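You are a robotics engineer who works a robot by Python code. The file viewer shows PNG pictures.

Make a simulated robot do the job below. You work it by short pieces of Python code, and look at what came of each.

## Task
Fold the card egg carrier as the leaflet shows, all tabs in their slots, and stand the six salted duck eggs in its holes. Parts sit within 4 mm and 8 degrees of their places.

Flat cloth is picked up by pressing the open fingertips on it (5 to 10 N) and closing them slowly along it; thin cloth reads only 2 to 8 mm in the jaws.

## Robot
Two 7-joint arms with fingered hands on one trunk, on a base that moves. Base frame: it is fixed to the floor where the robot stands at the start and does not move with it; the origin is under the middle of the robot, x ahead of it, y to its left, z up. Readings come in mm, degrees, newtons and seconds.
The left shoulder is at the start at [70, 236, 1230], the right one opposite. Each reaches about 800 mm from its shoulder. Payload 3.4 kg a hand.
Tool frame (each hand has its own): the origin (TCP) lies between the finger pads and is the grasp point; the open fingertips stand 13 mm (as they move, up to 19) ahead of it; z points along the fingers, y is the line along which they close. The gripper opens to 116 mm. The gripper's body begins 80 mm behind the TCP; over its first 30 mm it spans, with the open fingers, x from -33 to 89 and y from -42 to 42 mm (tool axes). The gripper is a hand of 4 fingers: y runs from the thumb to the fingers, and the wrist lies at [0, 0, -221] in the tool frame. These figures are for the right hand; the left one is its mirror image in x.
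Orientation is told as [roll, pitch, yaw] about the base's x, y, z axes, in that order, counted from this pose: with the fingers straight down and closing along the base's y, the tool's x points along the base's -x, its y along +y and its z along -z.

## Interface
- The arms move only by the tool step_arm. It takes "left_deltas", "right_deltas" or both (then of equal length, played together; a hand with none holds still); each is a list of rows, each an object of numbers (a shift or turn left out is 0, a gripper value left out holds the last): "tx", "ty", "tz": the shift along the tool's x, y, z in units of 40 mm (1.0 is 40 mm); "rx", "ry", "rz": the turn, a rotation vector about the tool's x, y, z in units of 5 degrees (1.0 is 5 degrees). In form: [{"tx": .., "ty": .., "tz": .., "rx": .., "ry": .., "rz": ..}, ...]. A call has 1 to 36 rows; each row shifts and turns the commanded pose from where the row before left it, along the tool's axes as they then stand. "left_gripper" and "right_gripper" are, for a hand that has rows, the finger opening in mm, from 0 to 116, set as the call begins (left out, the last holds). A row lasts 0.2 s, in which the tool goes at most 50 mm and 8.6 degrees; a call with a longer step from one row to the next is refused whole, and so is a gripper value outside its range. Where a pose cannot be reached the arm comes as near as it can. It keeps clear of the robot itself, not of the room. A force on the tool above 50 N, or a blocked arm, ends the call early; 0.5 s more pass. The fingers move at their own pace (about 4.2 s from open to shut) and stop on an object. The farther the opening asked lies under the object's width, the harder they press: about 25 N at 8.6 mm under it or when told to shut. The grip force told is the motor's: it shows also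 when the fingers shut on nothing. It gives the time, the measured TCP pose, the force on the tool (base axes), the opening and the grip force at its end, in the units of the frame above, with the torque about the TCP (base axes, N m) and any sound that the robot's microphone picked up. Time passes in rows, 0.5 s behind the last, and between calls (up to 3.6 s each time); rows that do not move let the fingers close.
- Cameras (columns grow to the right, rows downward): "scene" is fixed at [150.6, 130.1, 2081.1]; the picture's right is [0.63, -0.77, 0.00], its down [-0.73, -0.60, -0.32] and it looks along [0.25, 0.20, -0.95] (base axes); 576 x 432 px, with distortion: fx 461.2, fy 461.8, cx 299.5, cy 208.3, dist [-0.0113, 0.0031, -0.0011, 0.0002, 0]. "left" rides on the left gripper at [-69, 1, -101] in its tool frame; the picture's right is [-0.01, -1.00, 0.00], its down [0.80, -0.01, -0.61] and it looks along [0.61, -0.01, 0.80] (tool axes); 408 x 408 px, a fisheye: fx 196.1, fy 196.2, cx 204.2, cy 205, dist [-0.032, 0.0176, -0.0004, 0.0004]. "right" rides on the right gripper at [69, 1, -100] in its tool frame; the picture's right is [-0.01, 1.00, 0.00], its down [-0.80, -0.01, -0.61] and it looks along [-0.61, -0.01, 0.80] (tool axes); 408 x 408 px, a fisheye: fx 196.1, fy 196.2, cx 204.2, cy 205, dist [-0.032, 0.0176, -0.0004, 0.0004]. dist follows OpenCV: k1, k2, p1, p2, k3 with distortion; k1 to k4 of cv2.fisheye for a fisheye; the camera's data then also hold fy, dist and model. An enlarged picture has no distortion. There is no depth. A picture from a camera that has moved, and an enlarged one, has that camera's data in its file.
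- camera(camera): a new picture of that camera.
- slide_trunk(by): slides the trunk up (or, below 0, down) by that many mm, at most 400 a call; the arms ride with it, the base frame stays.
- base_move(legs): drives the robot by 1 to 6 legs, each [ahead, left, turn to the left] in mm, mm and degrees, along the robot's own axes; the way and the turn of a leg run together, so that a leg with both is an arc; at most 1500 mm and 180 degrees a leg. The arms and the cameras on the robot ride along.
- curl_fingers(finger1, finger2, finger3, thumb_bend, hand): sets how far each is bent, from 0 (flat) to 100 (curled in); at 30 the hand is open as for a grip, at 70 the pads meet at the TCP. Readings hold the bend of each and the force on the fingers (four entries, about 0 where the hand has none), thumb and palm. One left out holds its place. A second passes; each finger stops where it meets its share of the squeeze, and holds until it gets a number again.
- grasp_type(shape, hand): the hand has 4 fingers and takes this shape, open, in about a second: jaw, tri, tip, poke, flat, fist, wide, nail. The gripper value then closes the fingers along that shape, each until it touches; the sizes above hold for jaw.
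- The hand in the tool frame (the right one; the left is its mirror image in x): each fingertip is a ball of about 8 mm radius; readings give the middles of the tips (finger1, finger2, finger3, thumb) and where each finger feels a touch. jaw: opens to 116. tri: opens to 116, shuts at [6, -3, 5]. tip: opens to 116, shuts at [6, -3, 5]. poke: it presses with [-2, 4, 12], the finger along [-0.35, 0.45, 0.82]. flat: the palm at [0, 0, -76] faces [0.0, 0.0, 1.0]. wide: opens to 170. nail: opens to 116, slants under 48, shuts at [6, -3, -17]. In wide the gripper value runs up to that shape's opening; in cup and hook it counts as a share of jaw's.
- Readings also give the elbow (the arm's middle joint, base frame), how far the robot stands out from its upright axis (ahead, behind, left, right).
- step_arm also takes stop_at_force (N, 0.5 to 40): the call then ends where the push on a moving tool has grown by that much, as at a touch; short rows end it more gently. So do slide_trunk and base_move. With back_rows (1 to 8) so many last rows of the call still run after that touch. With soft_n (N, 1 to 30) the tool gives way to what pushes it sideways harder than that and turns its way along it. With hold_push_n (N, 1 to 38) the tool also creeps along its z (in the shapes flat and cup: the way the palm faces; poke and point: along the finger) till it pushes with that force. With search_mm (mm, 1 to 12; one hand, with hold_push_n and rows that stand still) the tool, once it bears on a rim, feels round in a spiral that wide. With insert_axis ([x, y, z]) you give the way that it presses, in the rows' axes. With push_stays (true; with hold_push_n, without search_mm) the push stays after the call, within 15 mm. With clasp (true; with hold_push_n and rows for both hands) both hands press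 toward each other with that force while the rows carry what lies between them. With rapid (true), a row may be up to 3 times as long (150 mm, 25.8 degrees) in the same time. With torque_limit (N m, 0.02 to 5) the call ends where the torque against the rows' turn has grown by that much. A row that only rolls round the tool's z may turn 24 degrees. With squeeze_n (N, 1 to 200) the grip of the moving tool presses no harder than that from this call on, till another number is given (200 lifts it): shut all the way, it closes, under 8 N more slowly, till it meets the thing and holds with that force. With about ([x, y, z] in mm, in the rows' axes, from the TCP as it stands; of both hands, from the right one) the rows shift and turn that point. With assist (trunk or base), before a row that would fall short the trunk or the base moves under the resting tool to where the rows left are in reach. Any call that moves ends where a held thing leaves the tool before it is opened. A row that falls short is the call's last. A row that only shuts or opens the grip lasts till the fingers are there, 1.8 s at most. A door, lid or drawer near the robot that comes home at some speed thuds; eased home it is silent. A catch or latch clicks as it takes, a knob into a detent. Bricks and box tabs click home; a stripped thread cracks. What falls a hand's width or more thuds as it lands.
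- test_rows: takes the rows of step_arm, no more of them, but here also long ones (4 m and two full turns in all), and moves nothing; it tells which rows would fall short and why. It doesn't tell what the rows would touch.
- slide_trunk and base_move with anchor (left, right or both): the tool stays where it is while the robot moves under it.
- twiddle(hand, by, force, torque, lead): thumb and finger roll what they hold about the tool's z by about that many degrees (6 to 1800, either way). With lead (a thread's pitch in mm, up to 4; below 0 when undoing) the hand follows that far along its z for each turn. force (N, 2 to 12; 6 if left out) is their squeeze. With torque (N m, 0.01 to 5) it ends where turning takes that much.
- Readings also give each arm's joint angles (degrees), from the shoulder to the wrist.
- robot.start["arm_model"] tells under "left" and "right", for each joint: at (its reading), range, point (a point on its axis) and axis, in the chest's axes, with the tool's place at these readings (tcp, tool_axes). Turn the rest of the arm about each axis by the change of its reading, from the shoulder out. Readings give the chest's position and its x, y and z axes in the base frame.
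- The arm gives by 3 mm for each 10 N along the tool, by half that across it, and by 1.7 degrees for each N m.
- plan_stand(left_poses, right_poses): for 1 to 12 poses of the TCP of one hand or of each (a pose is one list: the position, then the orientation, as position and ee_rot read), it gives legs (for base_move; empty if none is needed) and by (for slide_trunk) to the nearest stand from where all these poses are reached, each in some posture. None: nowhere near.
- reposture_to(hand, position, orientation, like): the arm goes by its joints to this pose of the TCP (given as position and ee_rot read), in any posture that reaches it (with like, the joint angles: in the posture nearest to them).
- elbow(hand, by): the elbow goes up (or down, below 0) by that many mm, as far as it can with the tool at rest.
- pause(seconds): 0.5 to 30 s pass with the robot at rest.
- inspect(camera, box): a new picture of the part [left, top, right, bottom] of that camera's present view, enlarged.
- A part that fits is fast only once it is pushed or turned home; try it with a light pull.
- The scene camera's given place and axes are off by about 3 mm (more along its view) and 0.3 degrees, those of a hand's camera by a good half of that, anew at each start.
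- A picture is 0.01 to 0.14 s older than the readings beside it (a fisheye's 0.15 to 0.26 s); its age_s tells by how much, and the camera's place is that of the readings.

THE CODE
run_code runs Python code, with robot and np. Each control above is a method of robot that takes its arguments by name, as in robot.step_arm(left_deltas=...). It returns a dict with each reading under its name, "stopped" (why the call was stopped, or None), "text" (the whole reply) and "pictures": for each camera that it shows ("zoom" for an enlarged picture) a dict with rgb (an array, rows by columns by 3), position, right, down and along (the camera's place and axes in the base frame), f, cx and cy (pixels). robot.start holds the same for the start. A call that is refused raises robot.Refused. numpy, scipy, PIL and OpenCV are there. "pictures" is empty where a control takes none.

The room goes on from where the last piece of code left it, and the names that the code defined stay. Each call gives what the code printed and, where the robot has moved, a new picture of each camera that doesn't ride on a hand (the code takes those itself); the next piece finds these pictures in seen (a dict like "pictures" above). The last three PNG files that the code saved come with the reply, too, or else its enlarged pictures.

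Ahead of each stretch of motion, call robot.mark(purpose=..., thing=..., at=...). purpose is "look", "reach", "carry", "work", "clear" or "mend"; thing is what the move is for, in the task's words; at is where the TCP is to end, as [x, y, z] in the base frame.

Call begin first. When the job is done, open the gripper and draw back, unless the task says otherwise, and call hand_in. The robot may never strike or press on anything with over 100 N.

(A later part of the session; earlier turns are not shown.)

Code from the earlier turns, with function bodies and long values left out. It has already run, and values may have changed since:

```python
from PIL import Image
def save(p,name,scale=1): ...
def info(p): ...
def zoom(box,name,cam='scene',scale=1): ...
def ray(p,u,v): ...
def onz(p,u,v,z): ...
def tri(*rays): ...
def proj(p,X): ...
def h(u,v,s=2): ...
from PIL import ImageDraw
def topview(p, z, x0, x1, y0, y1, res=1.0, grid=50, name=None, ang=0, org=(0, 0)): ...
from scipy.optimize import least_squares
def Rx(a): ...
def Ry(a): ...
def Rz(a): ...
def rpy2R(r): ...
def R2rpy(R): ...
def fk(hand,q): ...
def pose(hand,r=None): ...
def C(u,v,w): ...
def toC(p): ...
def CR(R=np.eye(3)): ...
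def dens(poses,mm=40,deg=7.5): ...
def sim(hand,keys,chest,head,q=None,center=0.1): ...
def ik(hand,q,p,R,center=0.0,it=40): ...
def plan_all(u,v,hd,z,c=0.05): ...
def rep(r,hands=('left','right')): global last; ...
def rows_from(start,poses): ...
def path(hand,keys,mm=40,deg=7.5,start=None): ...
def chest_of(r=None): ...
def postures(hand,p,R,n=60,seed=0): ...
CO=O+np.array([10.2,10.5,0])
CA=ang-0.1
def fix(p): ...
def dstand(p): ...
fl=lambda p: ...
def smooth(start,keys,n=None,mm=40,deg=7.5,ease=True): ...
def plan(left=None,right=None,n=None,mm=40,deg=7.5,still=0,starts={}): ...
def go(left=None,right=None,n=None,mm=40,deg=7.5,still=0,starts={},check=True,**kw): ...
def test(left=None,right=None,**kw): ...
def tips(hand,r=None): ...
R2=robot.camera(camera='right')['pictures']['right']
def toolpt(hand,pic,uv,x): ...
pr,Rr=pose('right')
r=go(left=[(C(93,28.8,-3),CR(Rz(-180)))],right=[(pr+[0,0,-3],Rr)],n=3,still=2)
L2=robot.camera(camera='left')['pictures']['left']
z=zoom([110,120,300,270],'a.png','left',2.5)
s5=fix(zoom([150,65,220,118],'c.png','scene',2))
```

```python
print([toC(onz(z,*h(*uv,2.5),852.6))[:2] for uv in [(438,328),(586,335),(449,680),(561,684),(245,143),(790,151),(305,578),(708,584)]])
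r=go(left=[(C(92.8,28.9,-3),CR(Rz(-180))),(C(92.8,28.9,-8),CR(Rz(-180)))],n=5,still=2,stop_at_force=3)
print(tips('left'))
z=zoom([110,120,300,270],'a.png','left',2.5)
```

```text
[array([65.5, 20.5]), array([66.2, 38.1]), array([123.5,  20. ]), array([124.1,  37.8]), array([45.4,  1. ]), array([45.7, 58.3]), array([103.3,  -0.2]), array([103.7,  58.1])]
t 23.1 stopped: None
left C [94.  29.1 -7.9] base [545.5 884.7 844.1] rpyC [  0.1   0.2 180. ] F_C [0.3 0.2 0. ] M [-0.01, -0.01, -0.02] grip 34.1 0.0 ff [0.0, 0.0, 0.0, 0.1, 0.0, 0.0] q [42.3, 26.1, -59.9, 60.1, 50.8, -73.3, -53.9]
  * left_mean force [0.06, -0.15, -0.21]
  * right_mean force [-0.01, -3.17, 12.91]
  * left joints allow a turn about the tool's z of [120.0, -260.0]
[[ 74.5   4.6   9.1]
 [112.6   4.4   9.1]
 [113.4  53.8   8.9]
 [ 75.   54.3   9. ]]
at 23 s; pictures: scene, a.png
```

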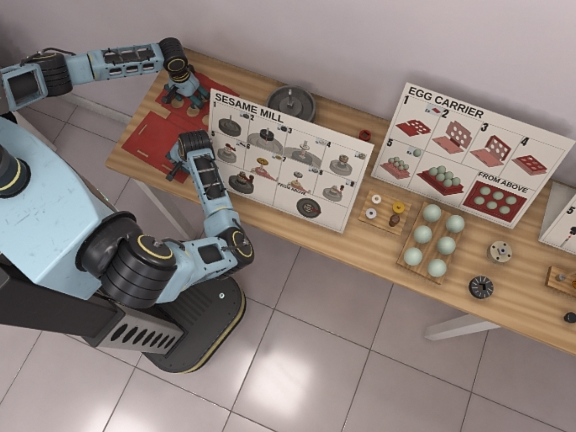

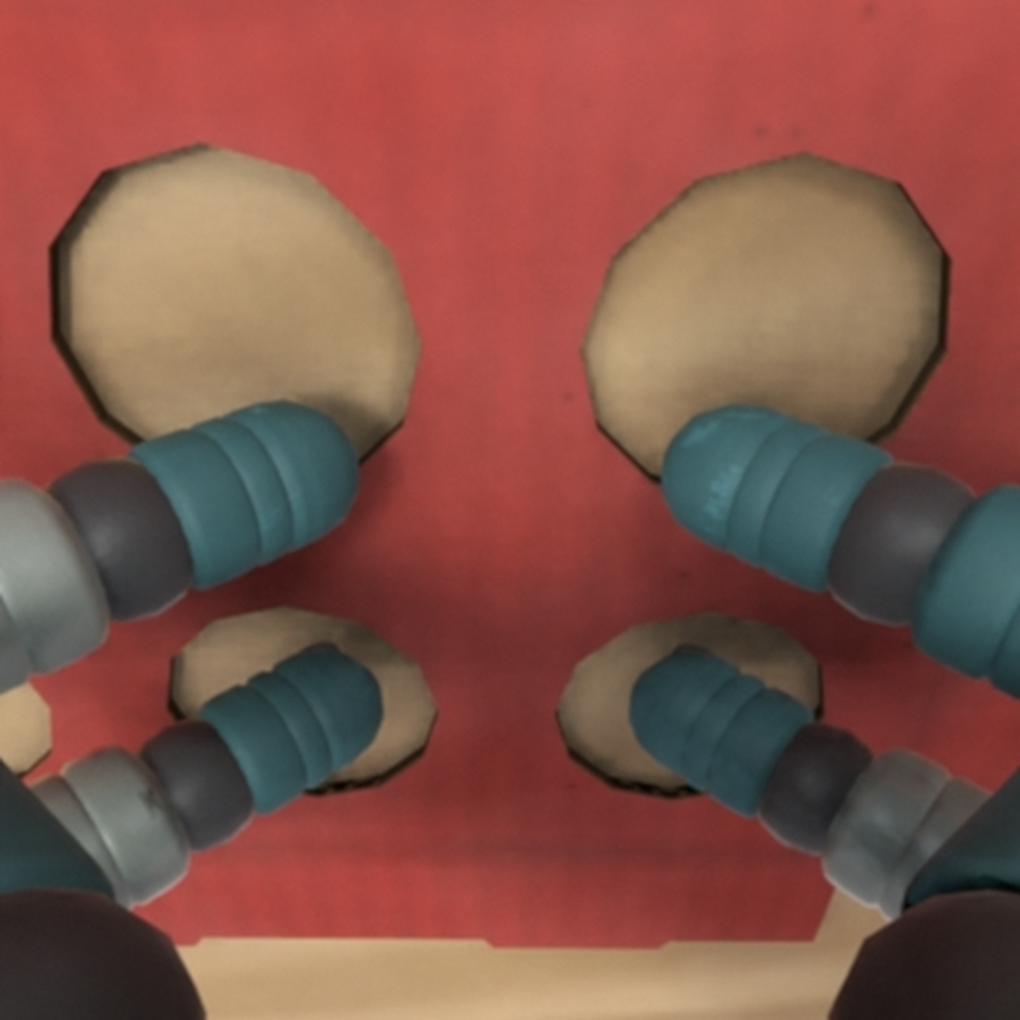

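```python
Z=lambda n:[{'tx':0.0}]*n
r=robot.step_arm(left_deltas=[{'tz':0.04,'tx':-0.012}]+Z(4),hold_push_n=3); rep(r,['left']); print(tips('left'))
if tips('left')[:,2].mean()<8.5:
    r=robot.step_arm(left_deltas=Z(7),left_gripper=0,squeeze_n=6,hold_push_n=3); rep(r,['left']); print(tips('left'))
z=zoom([110,120,300,270],'a.png','left',2.5)
s5=fix(zoom([150,65,220,118],'c.png','scene',2))
```

```text
t 24.3 stopped: None
left C [ 93.7  29.4 -10.1] base [545.2 884.9 841.9] rpyC [  0.    0.1 180. ] F_C [0.4 1.3 4.5] M [0.02, 0.11, -0.01] grip 33.8 0.0 ff [0.7, 0.2, 1.0, 0.0, 2.5, 0.1] q [42.4, 25.7, -59.9, 59.2, 50.8, -73.0, -54.3]
  * left_mean force [0.11, 0.74, 3.12]
  * left_touch [[-20.6, 23.1, -7.6], None, [17.4, -22.3, -8.3], [-20.4, -23.0, -8.1]]
  * right_mean force [0.37, -3.42, 12.86]
  * left joints allow a turn about the tool's z of [120.0, -260.0]
[[ 74.3   4.8   6.9]
 [112.4   4.6   6.8]
 [112.4  53.9   6.5]
 [ 74.7  54.5   6.9]]
t 26.7 stopped: None
left C [ 93.6  28.9 -10.2] base [545.1 884.4 841.8] rpyC [  0.2   0.1 180. ] F_C [ 0.1 -1.6  3.6] M [-0.08, 0.06, -0.04] grip 19.9 6.2 ff [7.1, 6.9, 5.3, 0.1, 7.0, 0.0] q [42.3, 25.8, -59.8, 59.3, 50.9, -73.0, -54.4]
  * left_mean force [0.32, -1.19, 2.76]
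  * left_touch [[-13.6, 17.7, -8.8], [15.0, 15.9, -7.6], [13.8, -14.8, -8.0], [-13.1, -15.9, -8.8]]
  * right_mean force [0.23, -2.59, 12.91]
  * left joints allow a turn about the tool's z of [120.0, -260.0]
[[ 74.5   9.6   6.6]
 [111.9   9.8   6.9]
 [112.1  46.8   7.6]
 [ 74.7  47.8   6.7]]
at 27 s; pictures: scene, a.png, c.png
```

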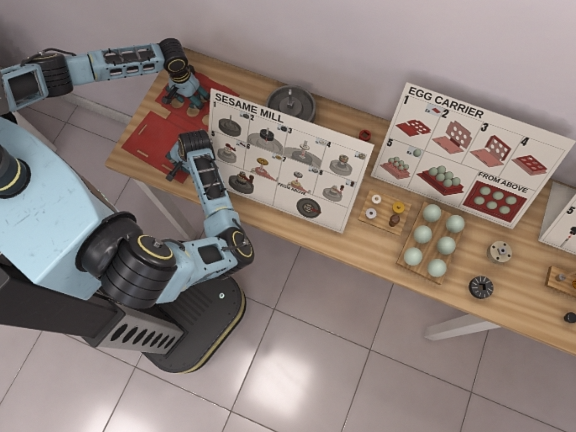

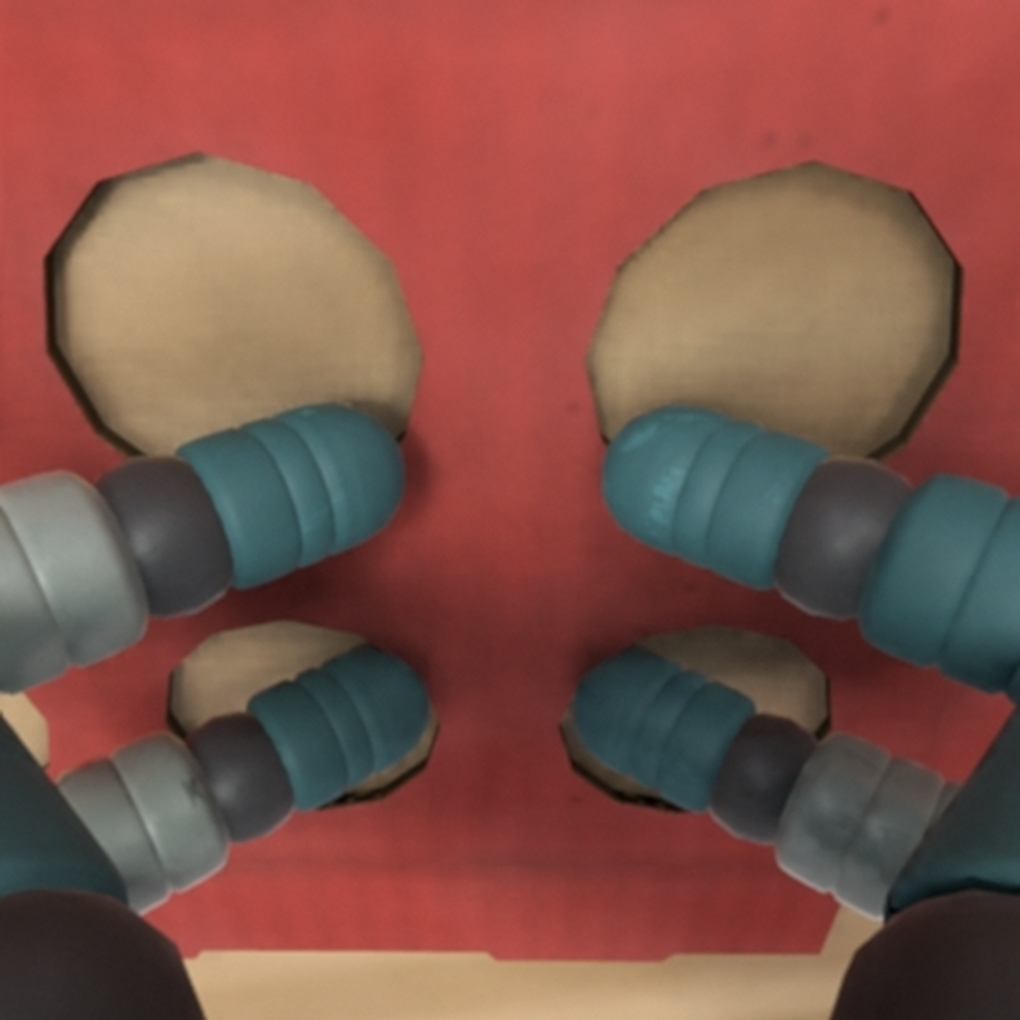

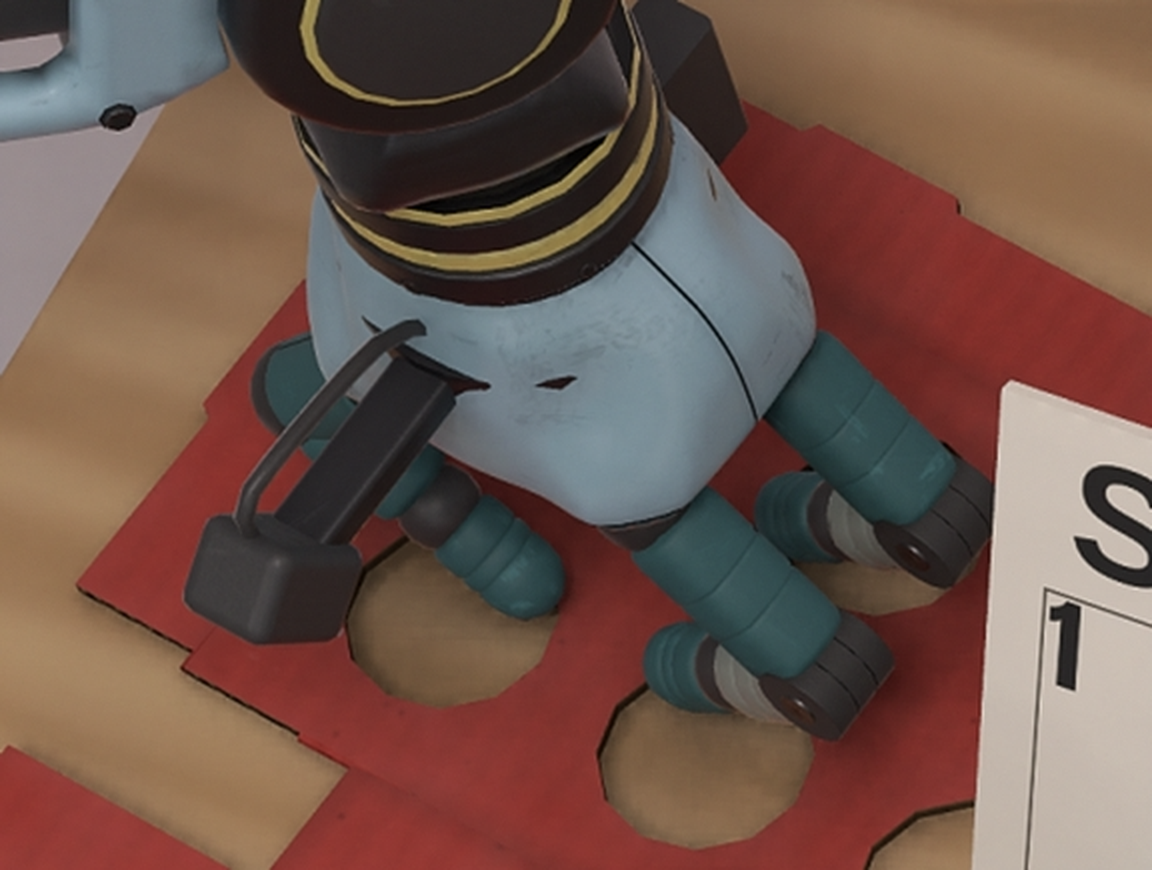

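```python
def about(pr,pivotC,Rc):
    p,R=pr; Rw=Rz(CA)@Rc@Rz(-CA); o=C(*pivotC)
    return (o+Rw@(p-o),Rw@R)
G0=pose('left')
arc=lambda a0,a1,n:[about(G0,(0,0,-0.3),Ry(-a)) for a in np.linspace(a0,a1,n+1)[1:]]
print(robot.test_rows(left_deltas=rows_from(G0,arc(0,88,16)))['text'])
robot.mark(purpose='work',thing='fold up the back wall of the card egg carrier',at=fl(arc(0,88,1)[0][0]))
r=robot.step_arm(left_deltas=rows_from(G0,arc(0,15,4))+Z(2)); rep(r); print(tips('left'))
z=zoom([60,40,350,300],'a.png','left',2.5)
s5=fix(zoom([120,55,240,145],'c.png','scene',2))
R2=robot.camera(camera='right')['pictures']['right']; save(R2,'b.png',2.5)
```

```text
every row is in reach
left fingertips at the last pose, as now bent (base frame): [[450.0, 850.0, 925.0], [451.0, 851.0, 963.0], [446.0, 887.0, 963.0], [445.0, 888.0, 925.0]]
t 28.0 stopped: None
left C [93.4 29.2 12.8] base [544.9 884.7 864.8] rpyC [ -0.3  15.  180. ] F_C [-3.1 -0.3 -1.6] M [-0.03, 0.05, -0.07] grip 19.4 5.8 ff [8.1, 5.5, 5.9, 0.0, 7.2, 0.0] q [35.9, 35.9, -61.0, 81.4, 37.6, -67.0, -39.4]
right C [-91.5 -75.5  11.5] base [377.3 754.  863.5] rpyC [25.3 -0.3 -0.1] F_C [ 1.4 -1.2 11.6] M [-0.01, -0.02, -0.01] grip 0.0 25.3 ff [0.0, 0.0, 0.0, 0.1, 0.1, 0.0] q [26.1, 10.6, -65.6, 83.9, 44.1, -66.3, -40.9]
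  * left_mean force [-2.36, -1.12, -0.67]
  * left_touch [[-14.1, 17.7, -9.0], [14.5, 16.2, -8.3], [14.0, -15.1, -8.2], [-14.2, -15.9, -8.8]]
  * right_mean force [2.62, -1.4, 12.3]
  * left joints allow a turn about the tool's z of [150.0, -250.0]
[[ 70.7   9.7  24. ]
 [107.3  10.8  33.8]
 [106.8  46.9  34.9]
 [ 70.8  47.9  24.4]]
at 28 s; pictures: scene, a.png, c.png, b.png
```

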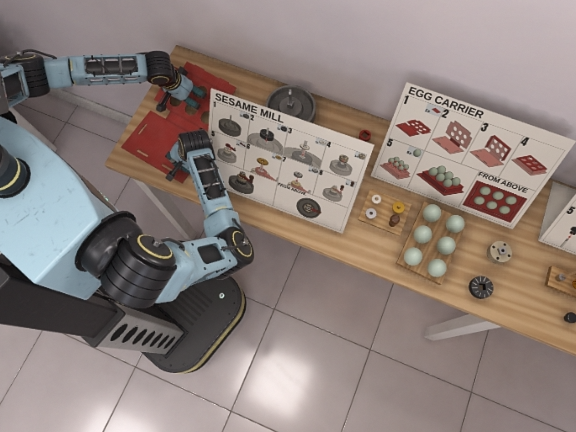

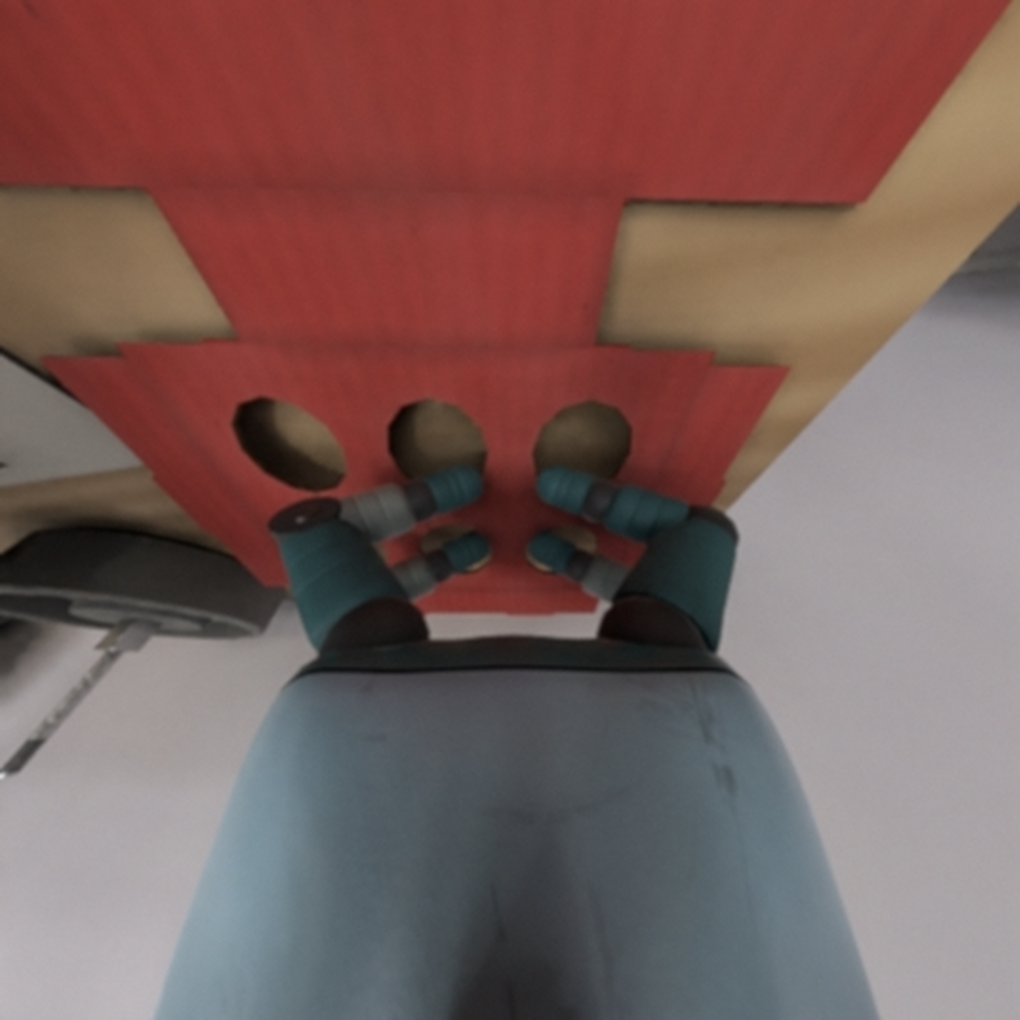

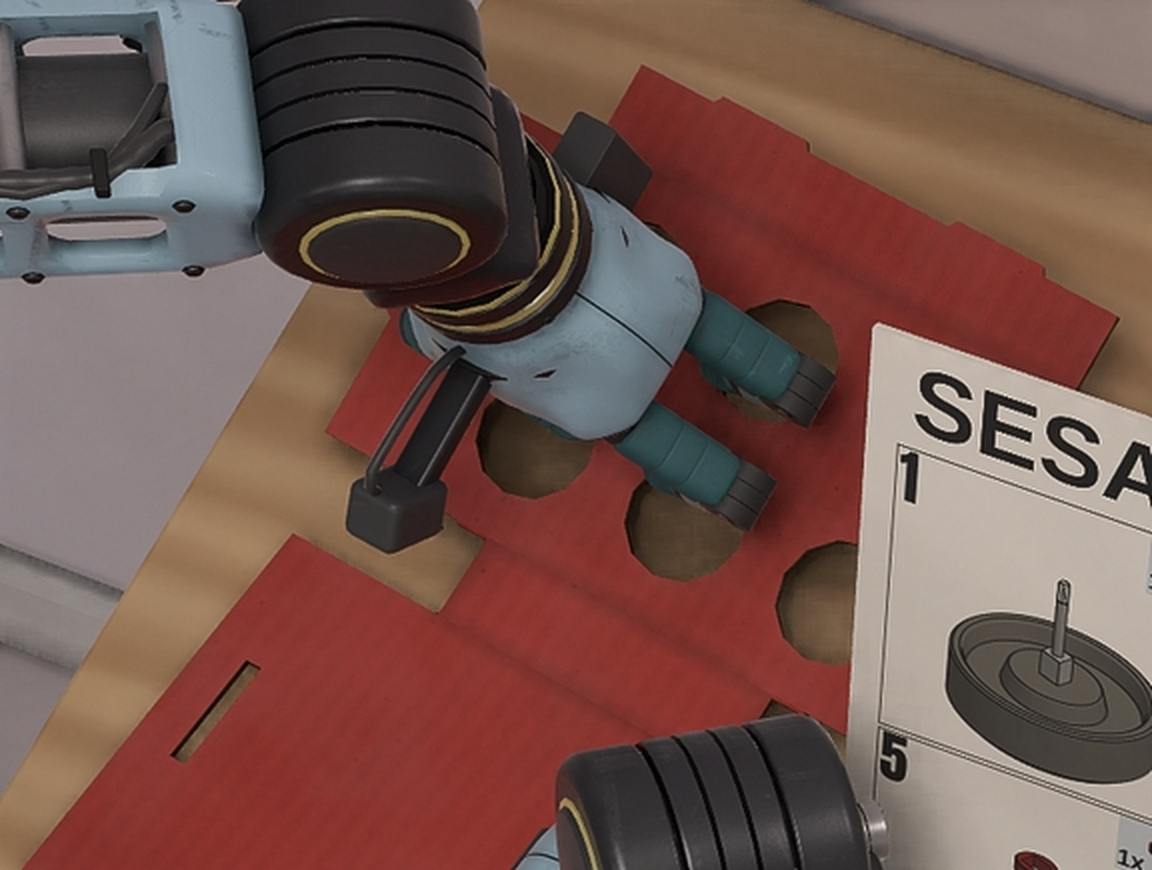

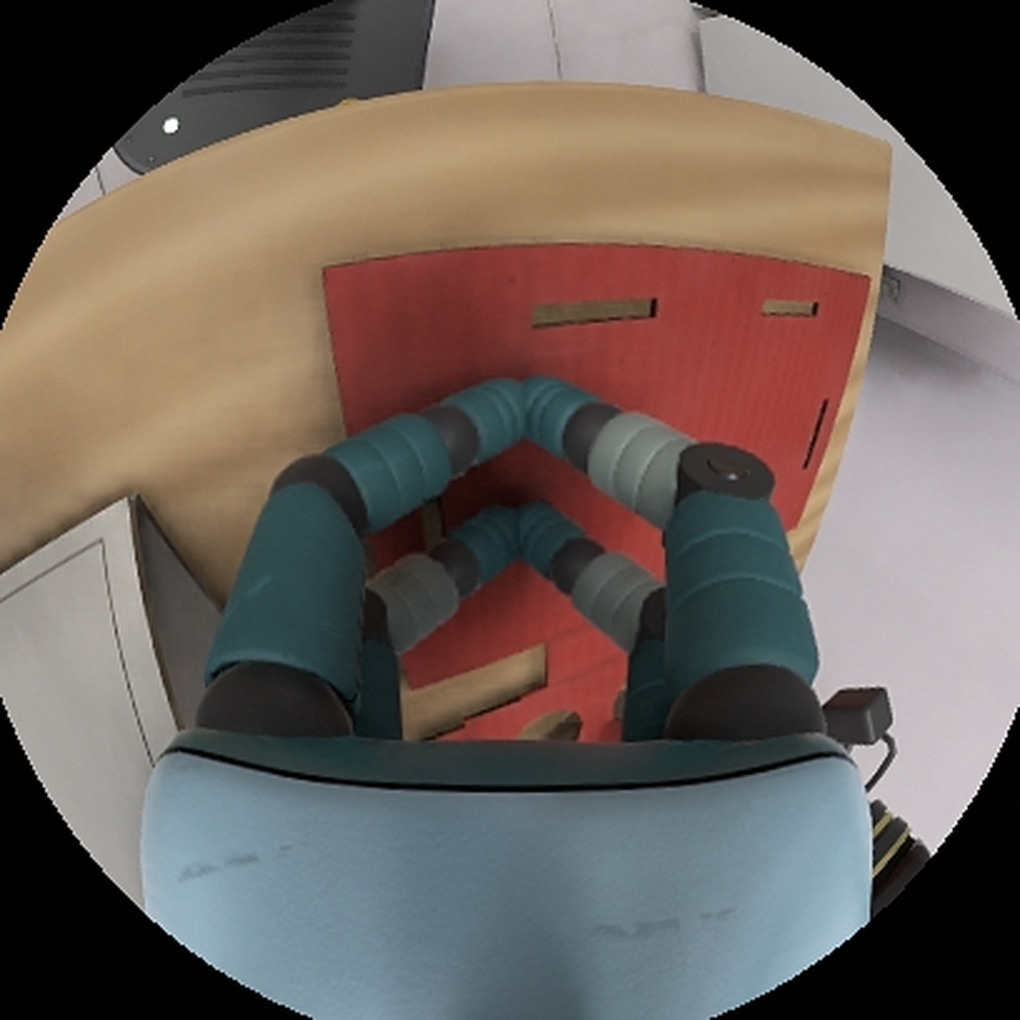

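```python
def arc2(a0,a1,n,d0,d1):
    out=[]
    for a,d in zip(np.linspace(a0,a1,n+1),np.linspace(d0,d1,n+1)):
        out.append(about((G0[0]+Rz(CA)@[d,0,0],G0[1]),(0,0,-0.3),Ry(-a)))
    return out
ps=arc2(15,60,8,0,-0.8)
r=robot.step_arm(left_deltas=rows_from(ps[0],ps[1:])+Z(2),squeeze_n=10); rep(r); print(tips('left'), Ry(60)@toC(pose('left')[0]))
L2=robot.camera(camera='left')['pictures']['left']; save(L2,'a.png',2.5)
s5=fix(zoom([120,45,240,135],'c.png','scene',2))
```

```text
t 30.1 stopped: None
left C [55.3 29.3 75.9] base [507.2 879.2 927.9] rpyC [  0.   60.1 179.8] F_C [3.2 2.9 0. ] M [-0.04, -0.02, -0.01] grip 19.1 9.8 ff [10.0, 12.8, 12.7, 0.1, 13.5, 0.0] q [12.7, 47.2, -63.6, 108.7, -32.5, -61.0, 4.5]
right C [-91.9 -75.4  11.6] base [376.9 754.1 863.6] rpyC [25.3 -0.2 -0.1] F_C [-1.  -3.1 12.2] M [0.02, -0.04, 0.0] grip 0.0 24.9 ff [0.0, 0.0, 0.0, 0.1, 0.1, 0.1] q [26.1, 10.7, -65.6, 84.0, 44.1, -66.4, -40.8]
  * left_mean force [1.85, 2.49, 1.87]
  * left_touch [[-14.2, 16.9, -8.7], [13.9, 16.3, -8.5], [13.6, -14.9, -8.3], [-14.2, -15.9, -8.7]]
  * right_mean force [-0.58, -2.34, 13.5]
  * left joints allow a turn about the tool's z of [220.0, -240.0]
[[ 31.   10.2  67.5]
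 [ 50.1  11.  100.7]
 [ 49.2  47.1 100.9]
 [ 31.3  48.2  68.1]] [ 93.4  29.3 -10. ]
at 30 s; pictures: scene, a.png, c.png
```

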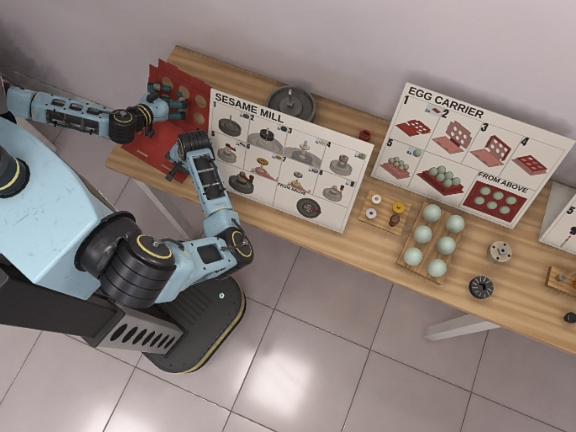

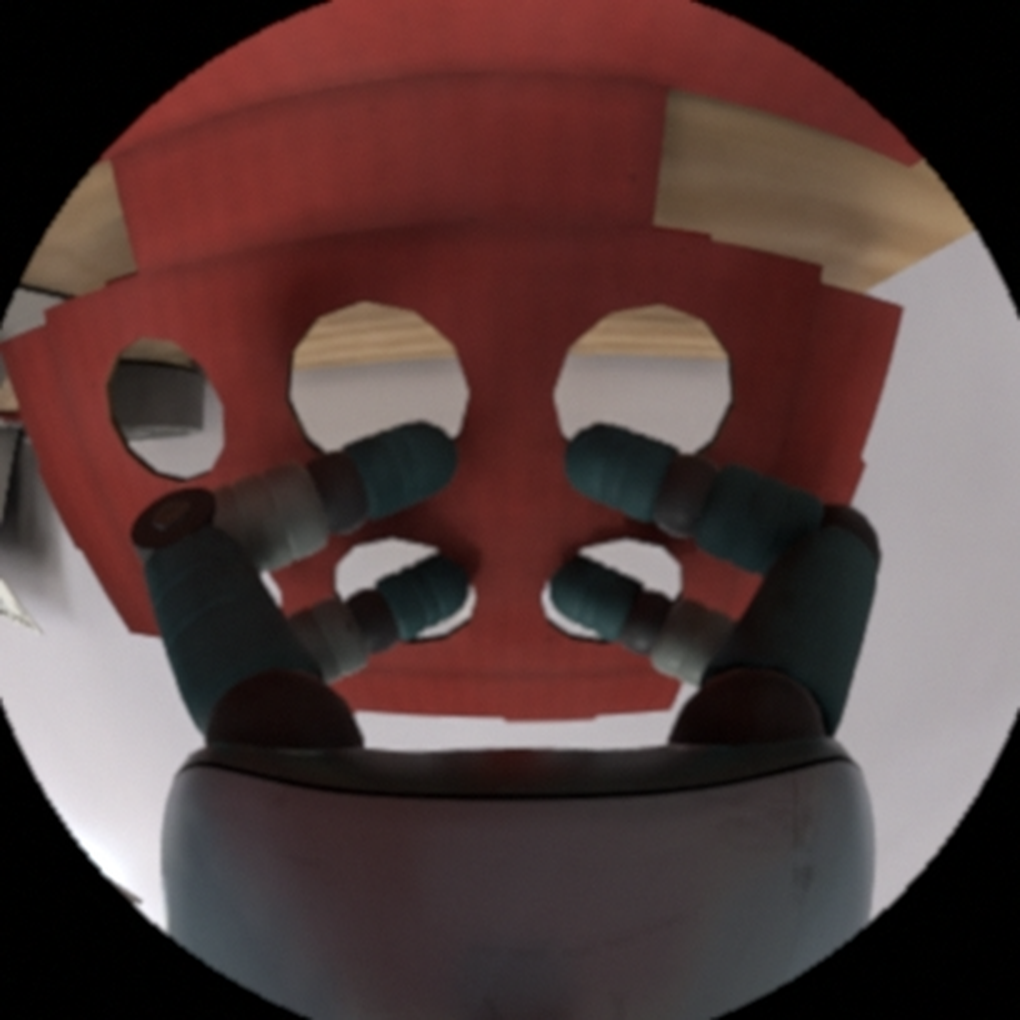

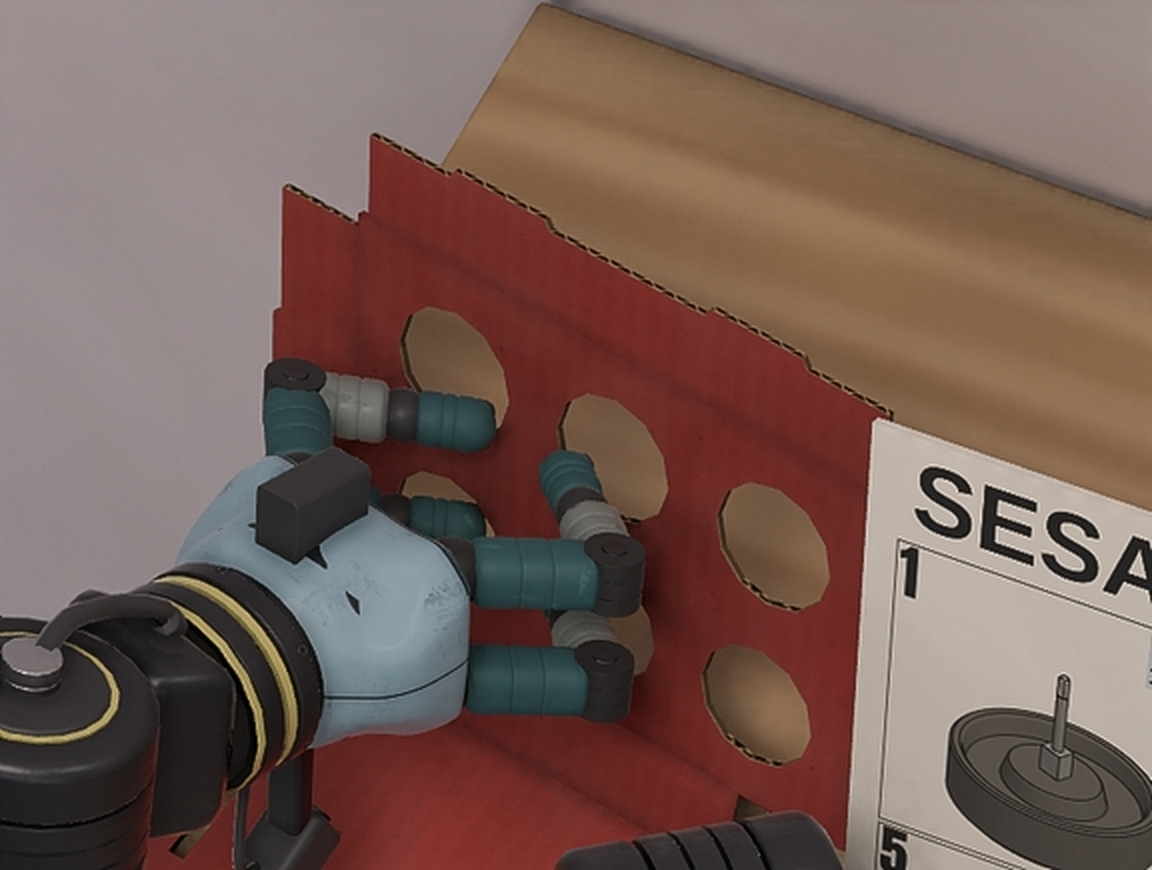

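```python
ps=arc2(60,88,6,-0.8,-0.5)
ps=[(p+Rz(CA)@[0,0.7*i/6,0],R) for i,(p,R) in enumerate(ps)]
r=robot.step_arm(left_deltas=rows_from(ps[0],ps[1:])+Z(3)); rep(r); print(tips('left'), Ry(88)@toC(pose('left')[0]))
L2=robot.camera(camera='left')['pictures']['left']; save(L2,'a.png',2.5)
R2=robot.camera(camera='right')['pictures']['right']; save(R2,'b.png',2.5)
s5=fix(zoom([110,55,230,145],'c.png','scene',2))
```

```text
t 32.0 stopped: None
left C [14.3 29.5 93.3] base [466.6 873.4 945.3] rpyC [ -6.2  88.2 173.4] F_C [1.1 1.7 2. ] M [-0.15, 0.05, -0.06] grip 19.1 10.4 ff [9.4, 13.5, 10.6, 0.0, 13.9, 0.0] q [5.8, 41.9, -71.0, 96.5, -76.9, -73.1, 31.2]
right C [-91.9 -75.4  11.6] base [376.9 754.1 863.6] rpyC [25.3 -0.3 -0.1] F_C [-0.3 -0.1 12.6] M [0.05, -0.02, -0.01] grip 0.0 25.0 ff [0.0, 0.1, 0.1, 0.1, 0.1, 0.0] q [26.1, 10.6, -65.6, 83.9, 44.1, -66.4, -40.9]
  * left_mean force [0.57, 1.35, 2.3]
  * left_touch [[-14.2, 16.5, -8.2], [14.7, 16.2, -7.8], [13.0, -15.3, -8.7], [-14.5, -15.6, -7.6]]
  * right_mean force [-0.49, -1.31, 12.91]
  * left joints allow a turn about the tool's z of [210.0, -140.0]
[[ -3.2  10.5  74.4]
 [ -2.   11.3 112.7]
 [ -2.8  47.4 112.5]
 [ -3.1  48.5  75.1]] [ 93.7  29.5 -11. ]
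at 32 s; pictures: scene, a.png, b.png, c.png
```

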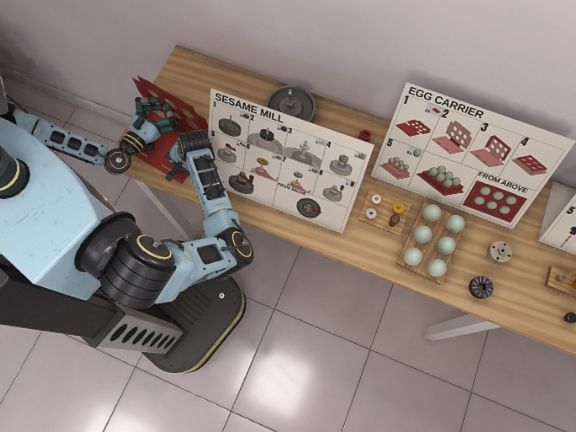

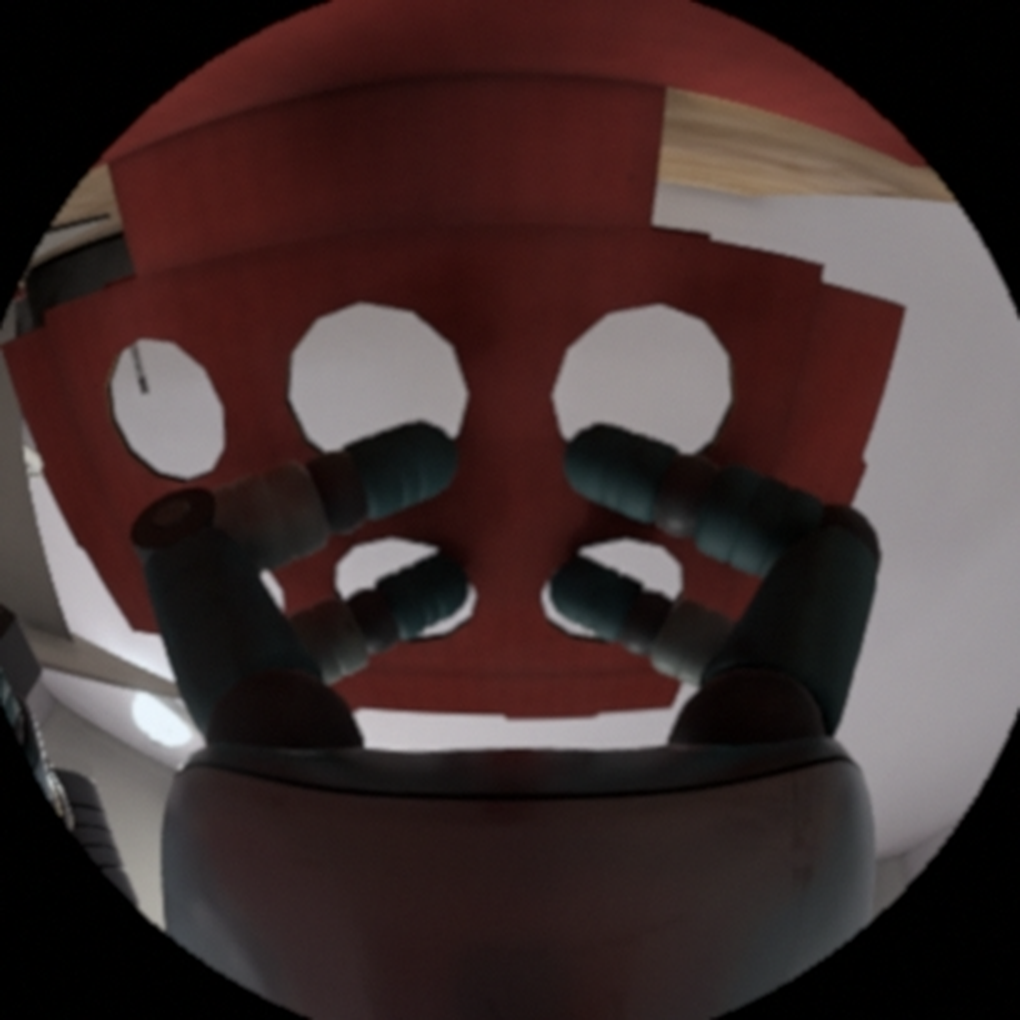

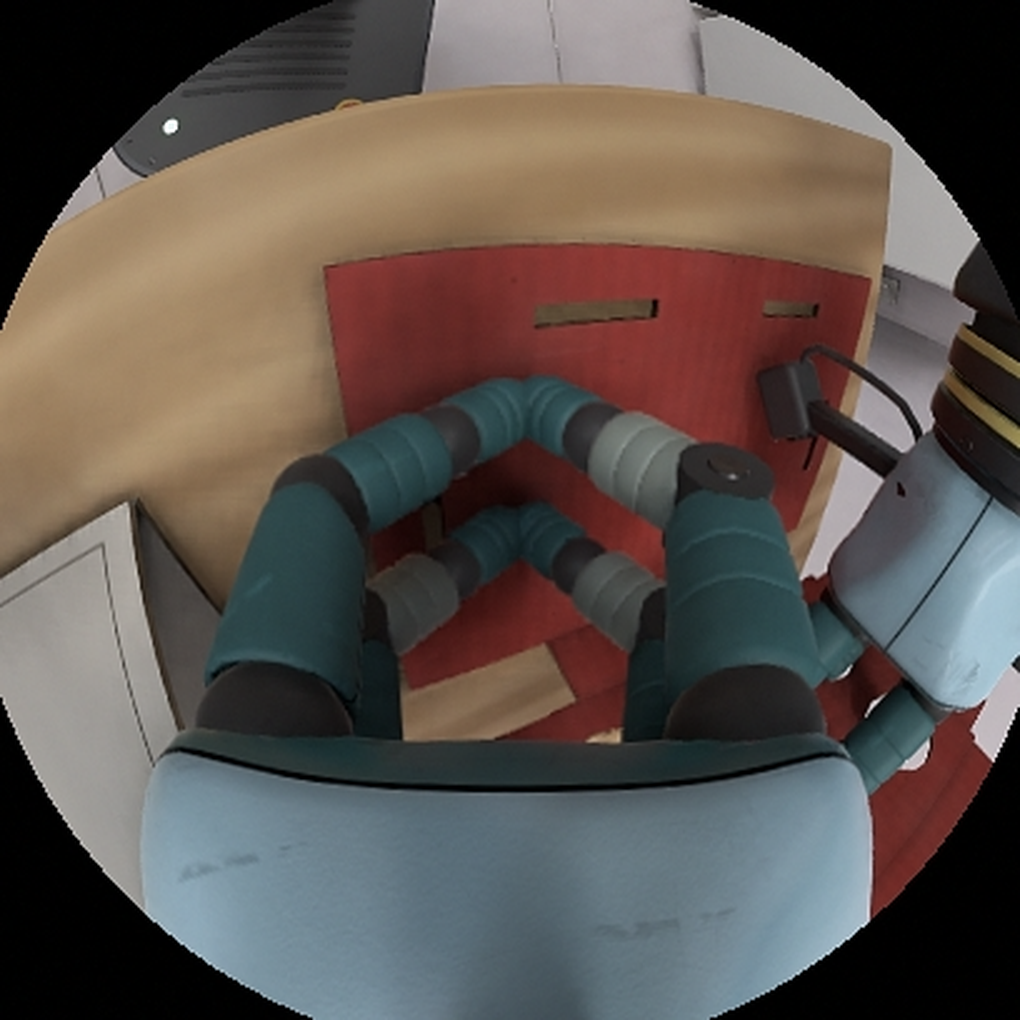

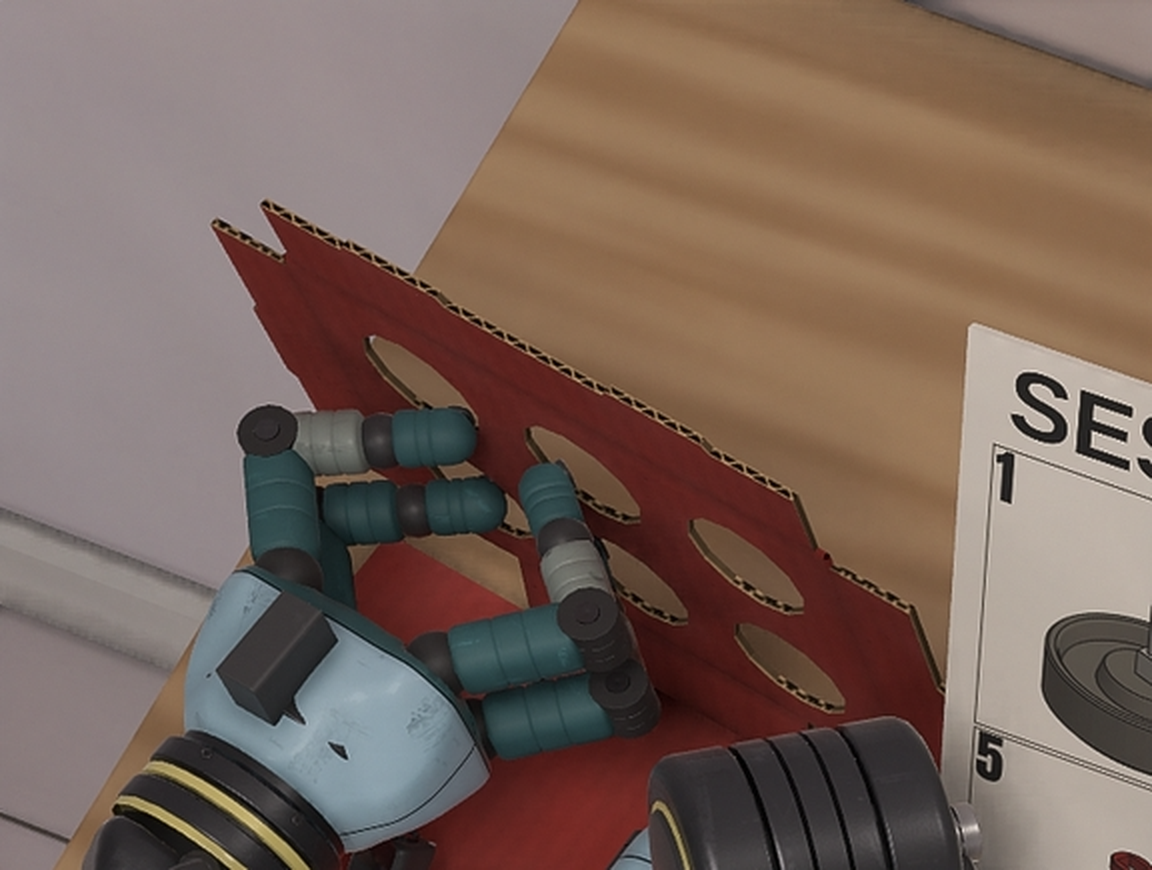

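```python
TH=2.5
H2,H3,HV=28.3,156.5,93.0
def rect(u0,u1,v0,v1): return [(u0,v0),(u1,v0),(u1,v1),(u0,v1)]
circ=lambda u,v:[(u+19.7*np.cos(a),v+19.7*np.sin(a)) for a in np.radians(np.arange(0,360,30))]
PAN={'base':[rect(-145.3,0,-111,111),rect(-130.8,-125.4,24.8,64.6),rect(-130.8,-125.4,-64.6,-24.8),rect(-84,-44.8,90.8,96.2),rect(-84,-44.8,-96.2,-90.8)],
 'wall':[rect(0,H2,-55,55)],
 'deck':[rect(29,H3,-HV,HV)]+[circ(u,v) for u in (63.9,121.3) for v in (-57.4,0,57.4)],
 'L':[[(33.3,HV),(33.3,120.7),(76,120.7),(77,123.4),(108,123.4),(109.5,120.7),(152.2,120.7),(152.2,HV)]],
 'T':[[(H3,-90),(183.7,-90),(183.7,-61.5),(186.4,-60),(186.4,-29),(183.7,-27.5),(183.7,27.5),(186.4,29),(186.4,60),(183.7,61.5),(183.7,90),(H3,90)]]}
PAN['R']=[[(u,-v) for u,v in PAN['L'][0]]]
ST0=dict(du=0.,dv=0.,dw=0.7,yaw=0.,a1=88.,a2=0.,L=0.,R=0.,T=0.,pitch=0.)
HW=-TH/2   # hinge depth under the inner face
def cardpt(panel,pts,st):
    X=np.array(pts,float).reshape(-1,3)
    def rot(X,o,R): o=np.array(o,float); return (X-o)@R.T+o
    if panel=='L': X=rot(X,(0,HV,HW),Rx(st['L']))
    if panel=='R': X=rot(X,(0,-HV,HW),Rx(-st['R']))
    if panel=='T': X=rot(X,(H3,0,HW),Ry(-st['T']))
    if panel in('deck','L','R','T'): X=rot(X,(H2,0,HW),Ry(-st['a2']))
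    if panel!='base': X=rot(X,(0,0,HW),Ry(-st['a1']))
    X=X@(Rz(st['yaw'])@Ry(st['pitch'])).T+[st['du'],st['dv'],st['dw']]
    return X
def CW(X): return np.asarray(X)@Rz(CA).T+CO
def overlay(p,st,name,scale=2,panels=None,back=False):
    im=Image.fromarray(np.asarray(p['rgb']).astype(np.uint8)); im=im.resize((int(im.width*scale),int(im.height*scale)),Image.LANCZOS); d=ImageDraw.Draw(im)
    col={'base':'cyan','wall':'yellow','deck':'lime','L':'white','R':'white','T':'yellow'}
    for k,polys in PAN.items():
        if panels and k not in panels: continue
        for poly in polys:
          for w in ([0,-TH] if back=='both' else [-TH if back and k!='base' else 0]):
            q=np.array(list(poly)+[poly[0]]); q=np.concatenate([np.linspace(a,b,6) for a,b in zip(q[:-1],q[1:])])
            X=CW(cardpt(k,np.c_[q,np.full(len(q),w)],st))
            if 'model' not in p and ((X-p['position'])@p['along']).min()<5: continue
            uv=(proj(p,X)+.5)*scale-.5
            d.line([tuple(x) for x in uv],fill=col[k],width=1)
    im.save(name)
def fit(obs,st,keys):
    # obs: (pic,(u,v),panel,(u,v,w))
    def res(x):
        s=dict(st); s.update(zip(keys,x))
        return np.concatenate([(proj(p,CW(cardpt(k,pt,s))[0])-np.array(uv))*np.linalg.norm(CW(cardpt(k,pt,s))[0]-p['position'])/p['f'] for p,uv,k,pt in obs])
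    o=least_squares(res,[st[k] for k in keys]); s=dict(st); s.update(zip(keys,map(float,o.x)))
    print({k:round(s[k],1) for k in keys},'res mm',o.fun); return s
st=dict(ST0)
overlay(s5,st,'a.png',2); overlay(L2,st,'b.png',2.5)
```

```text
at 32 s; pictures: a.png, b.png
```

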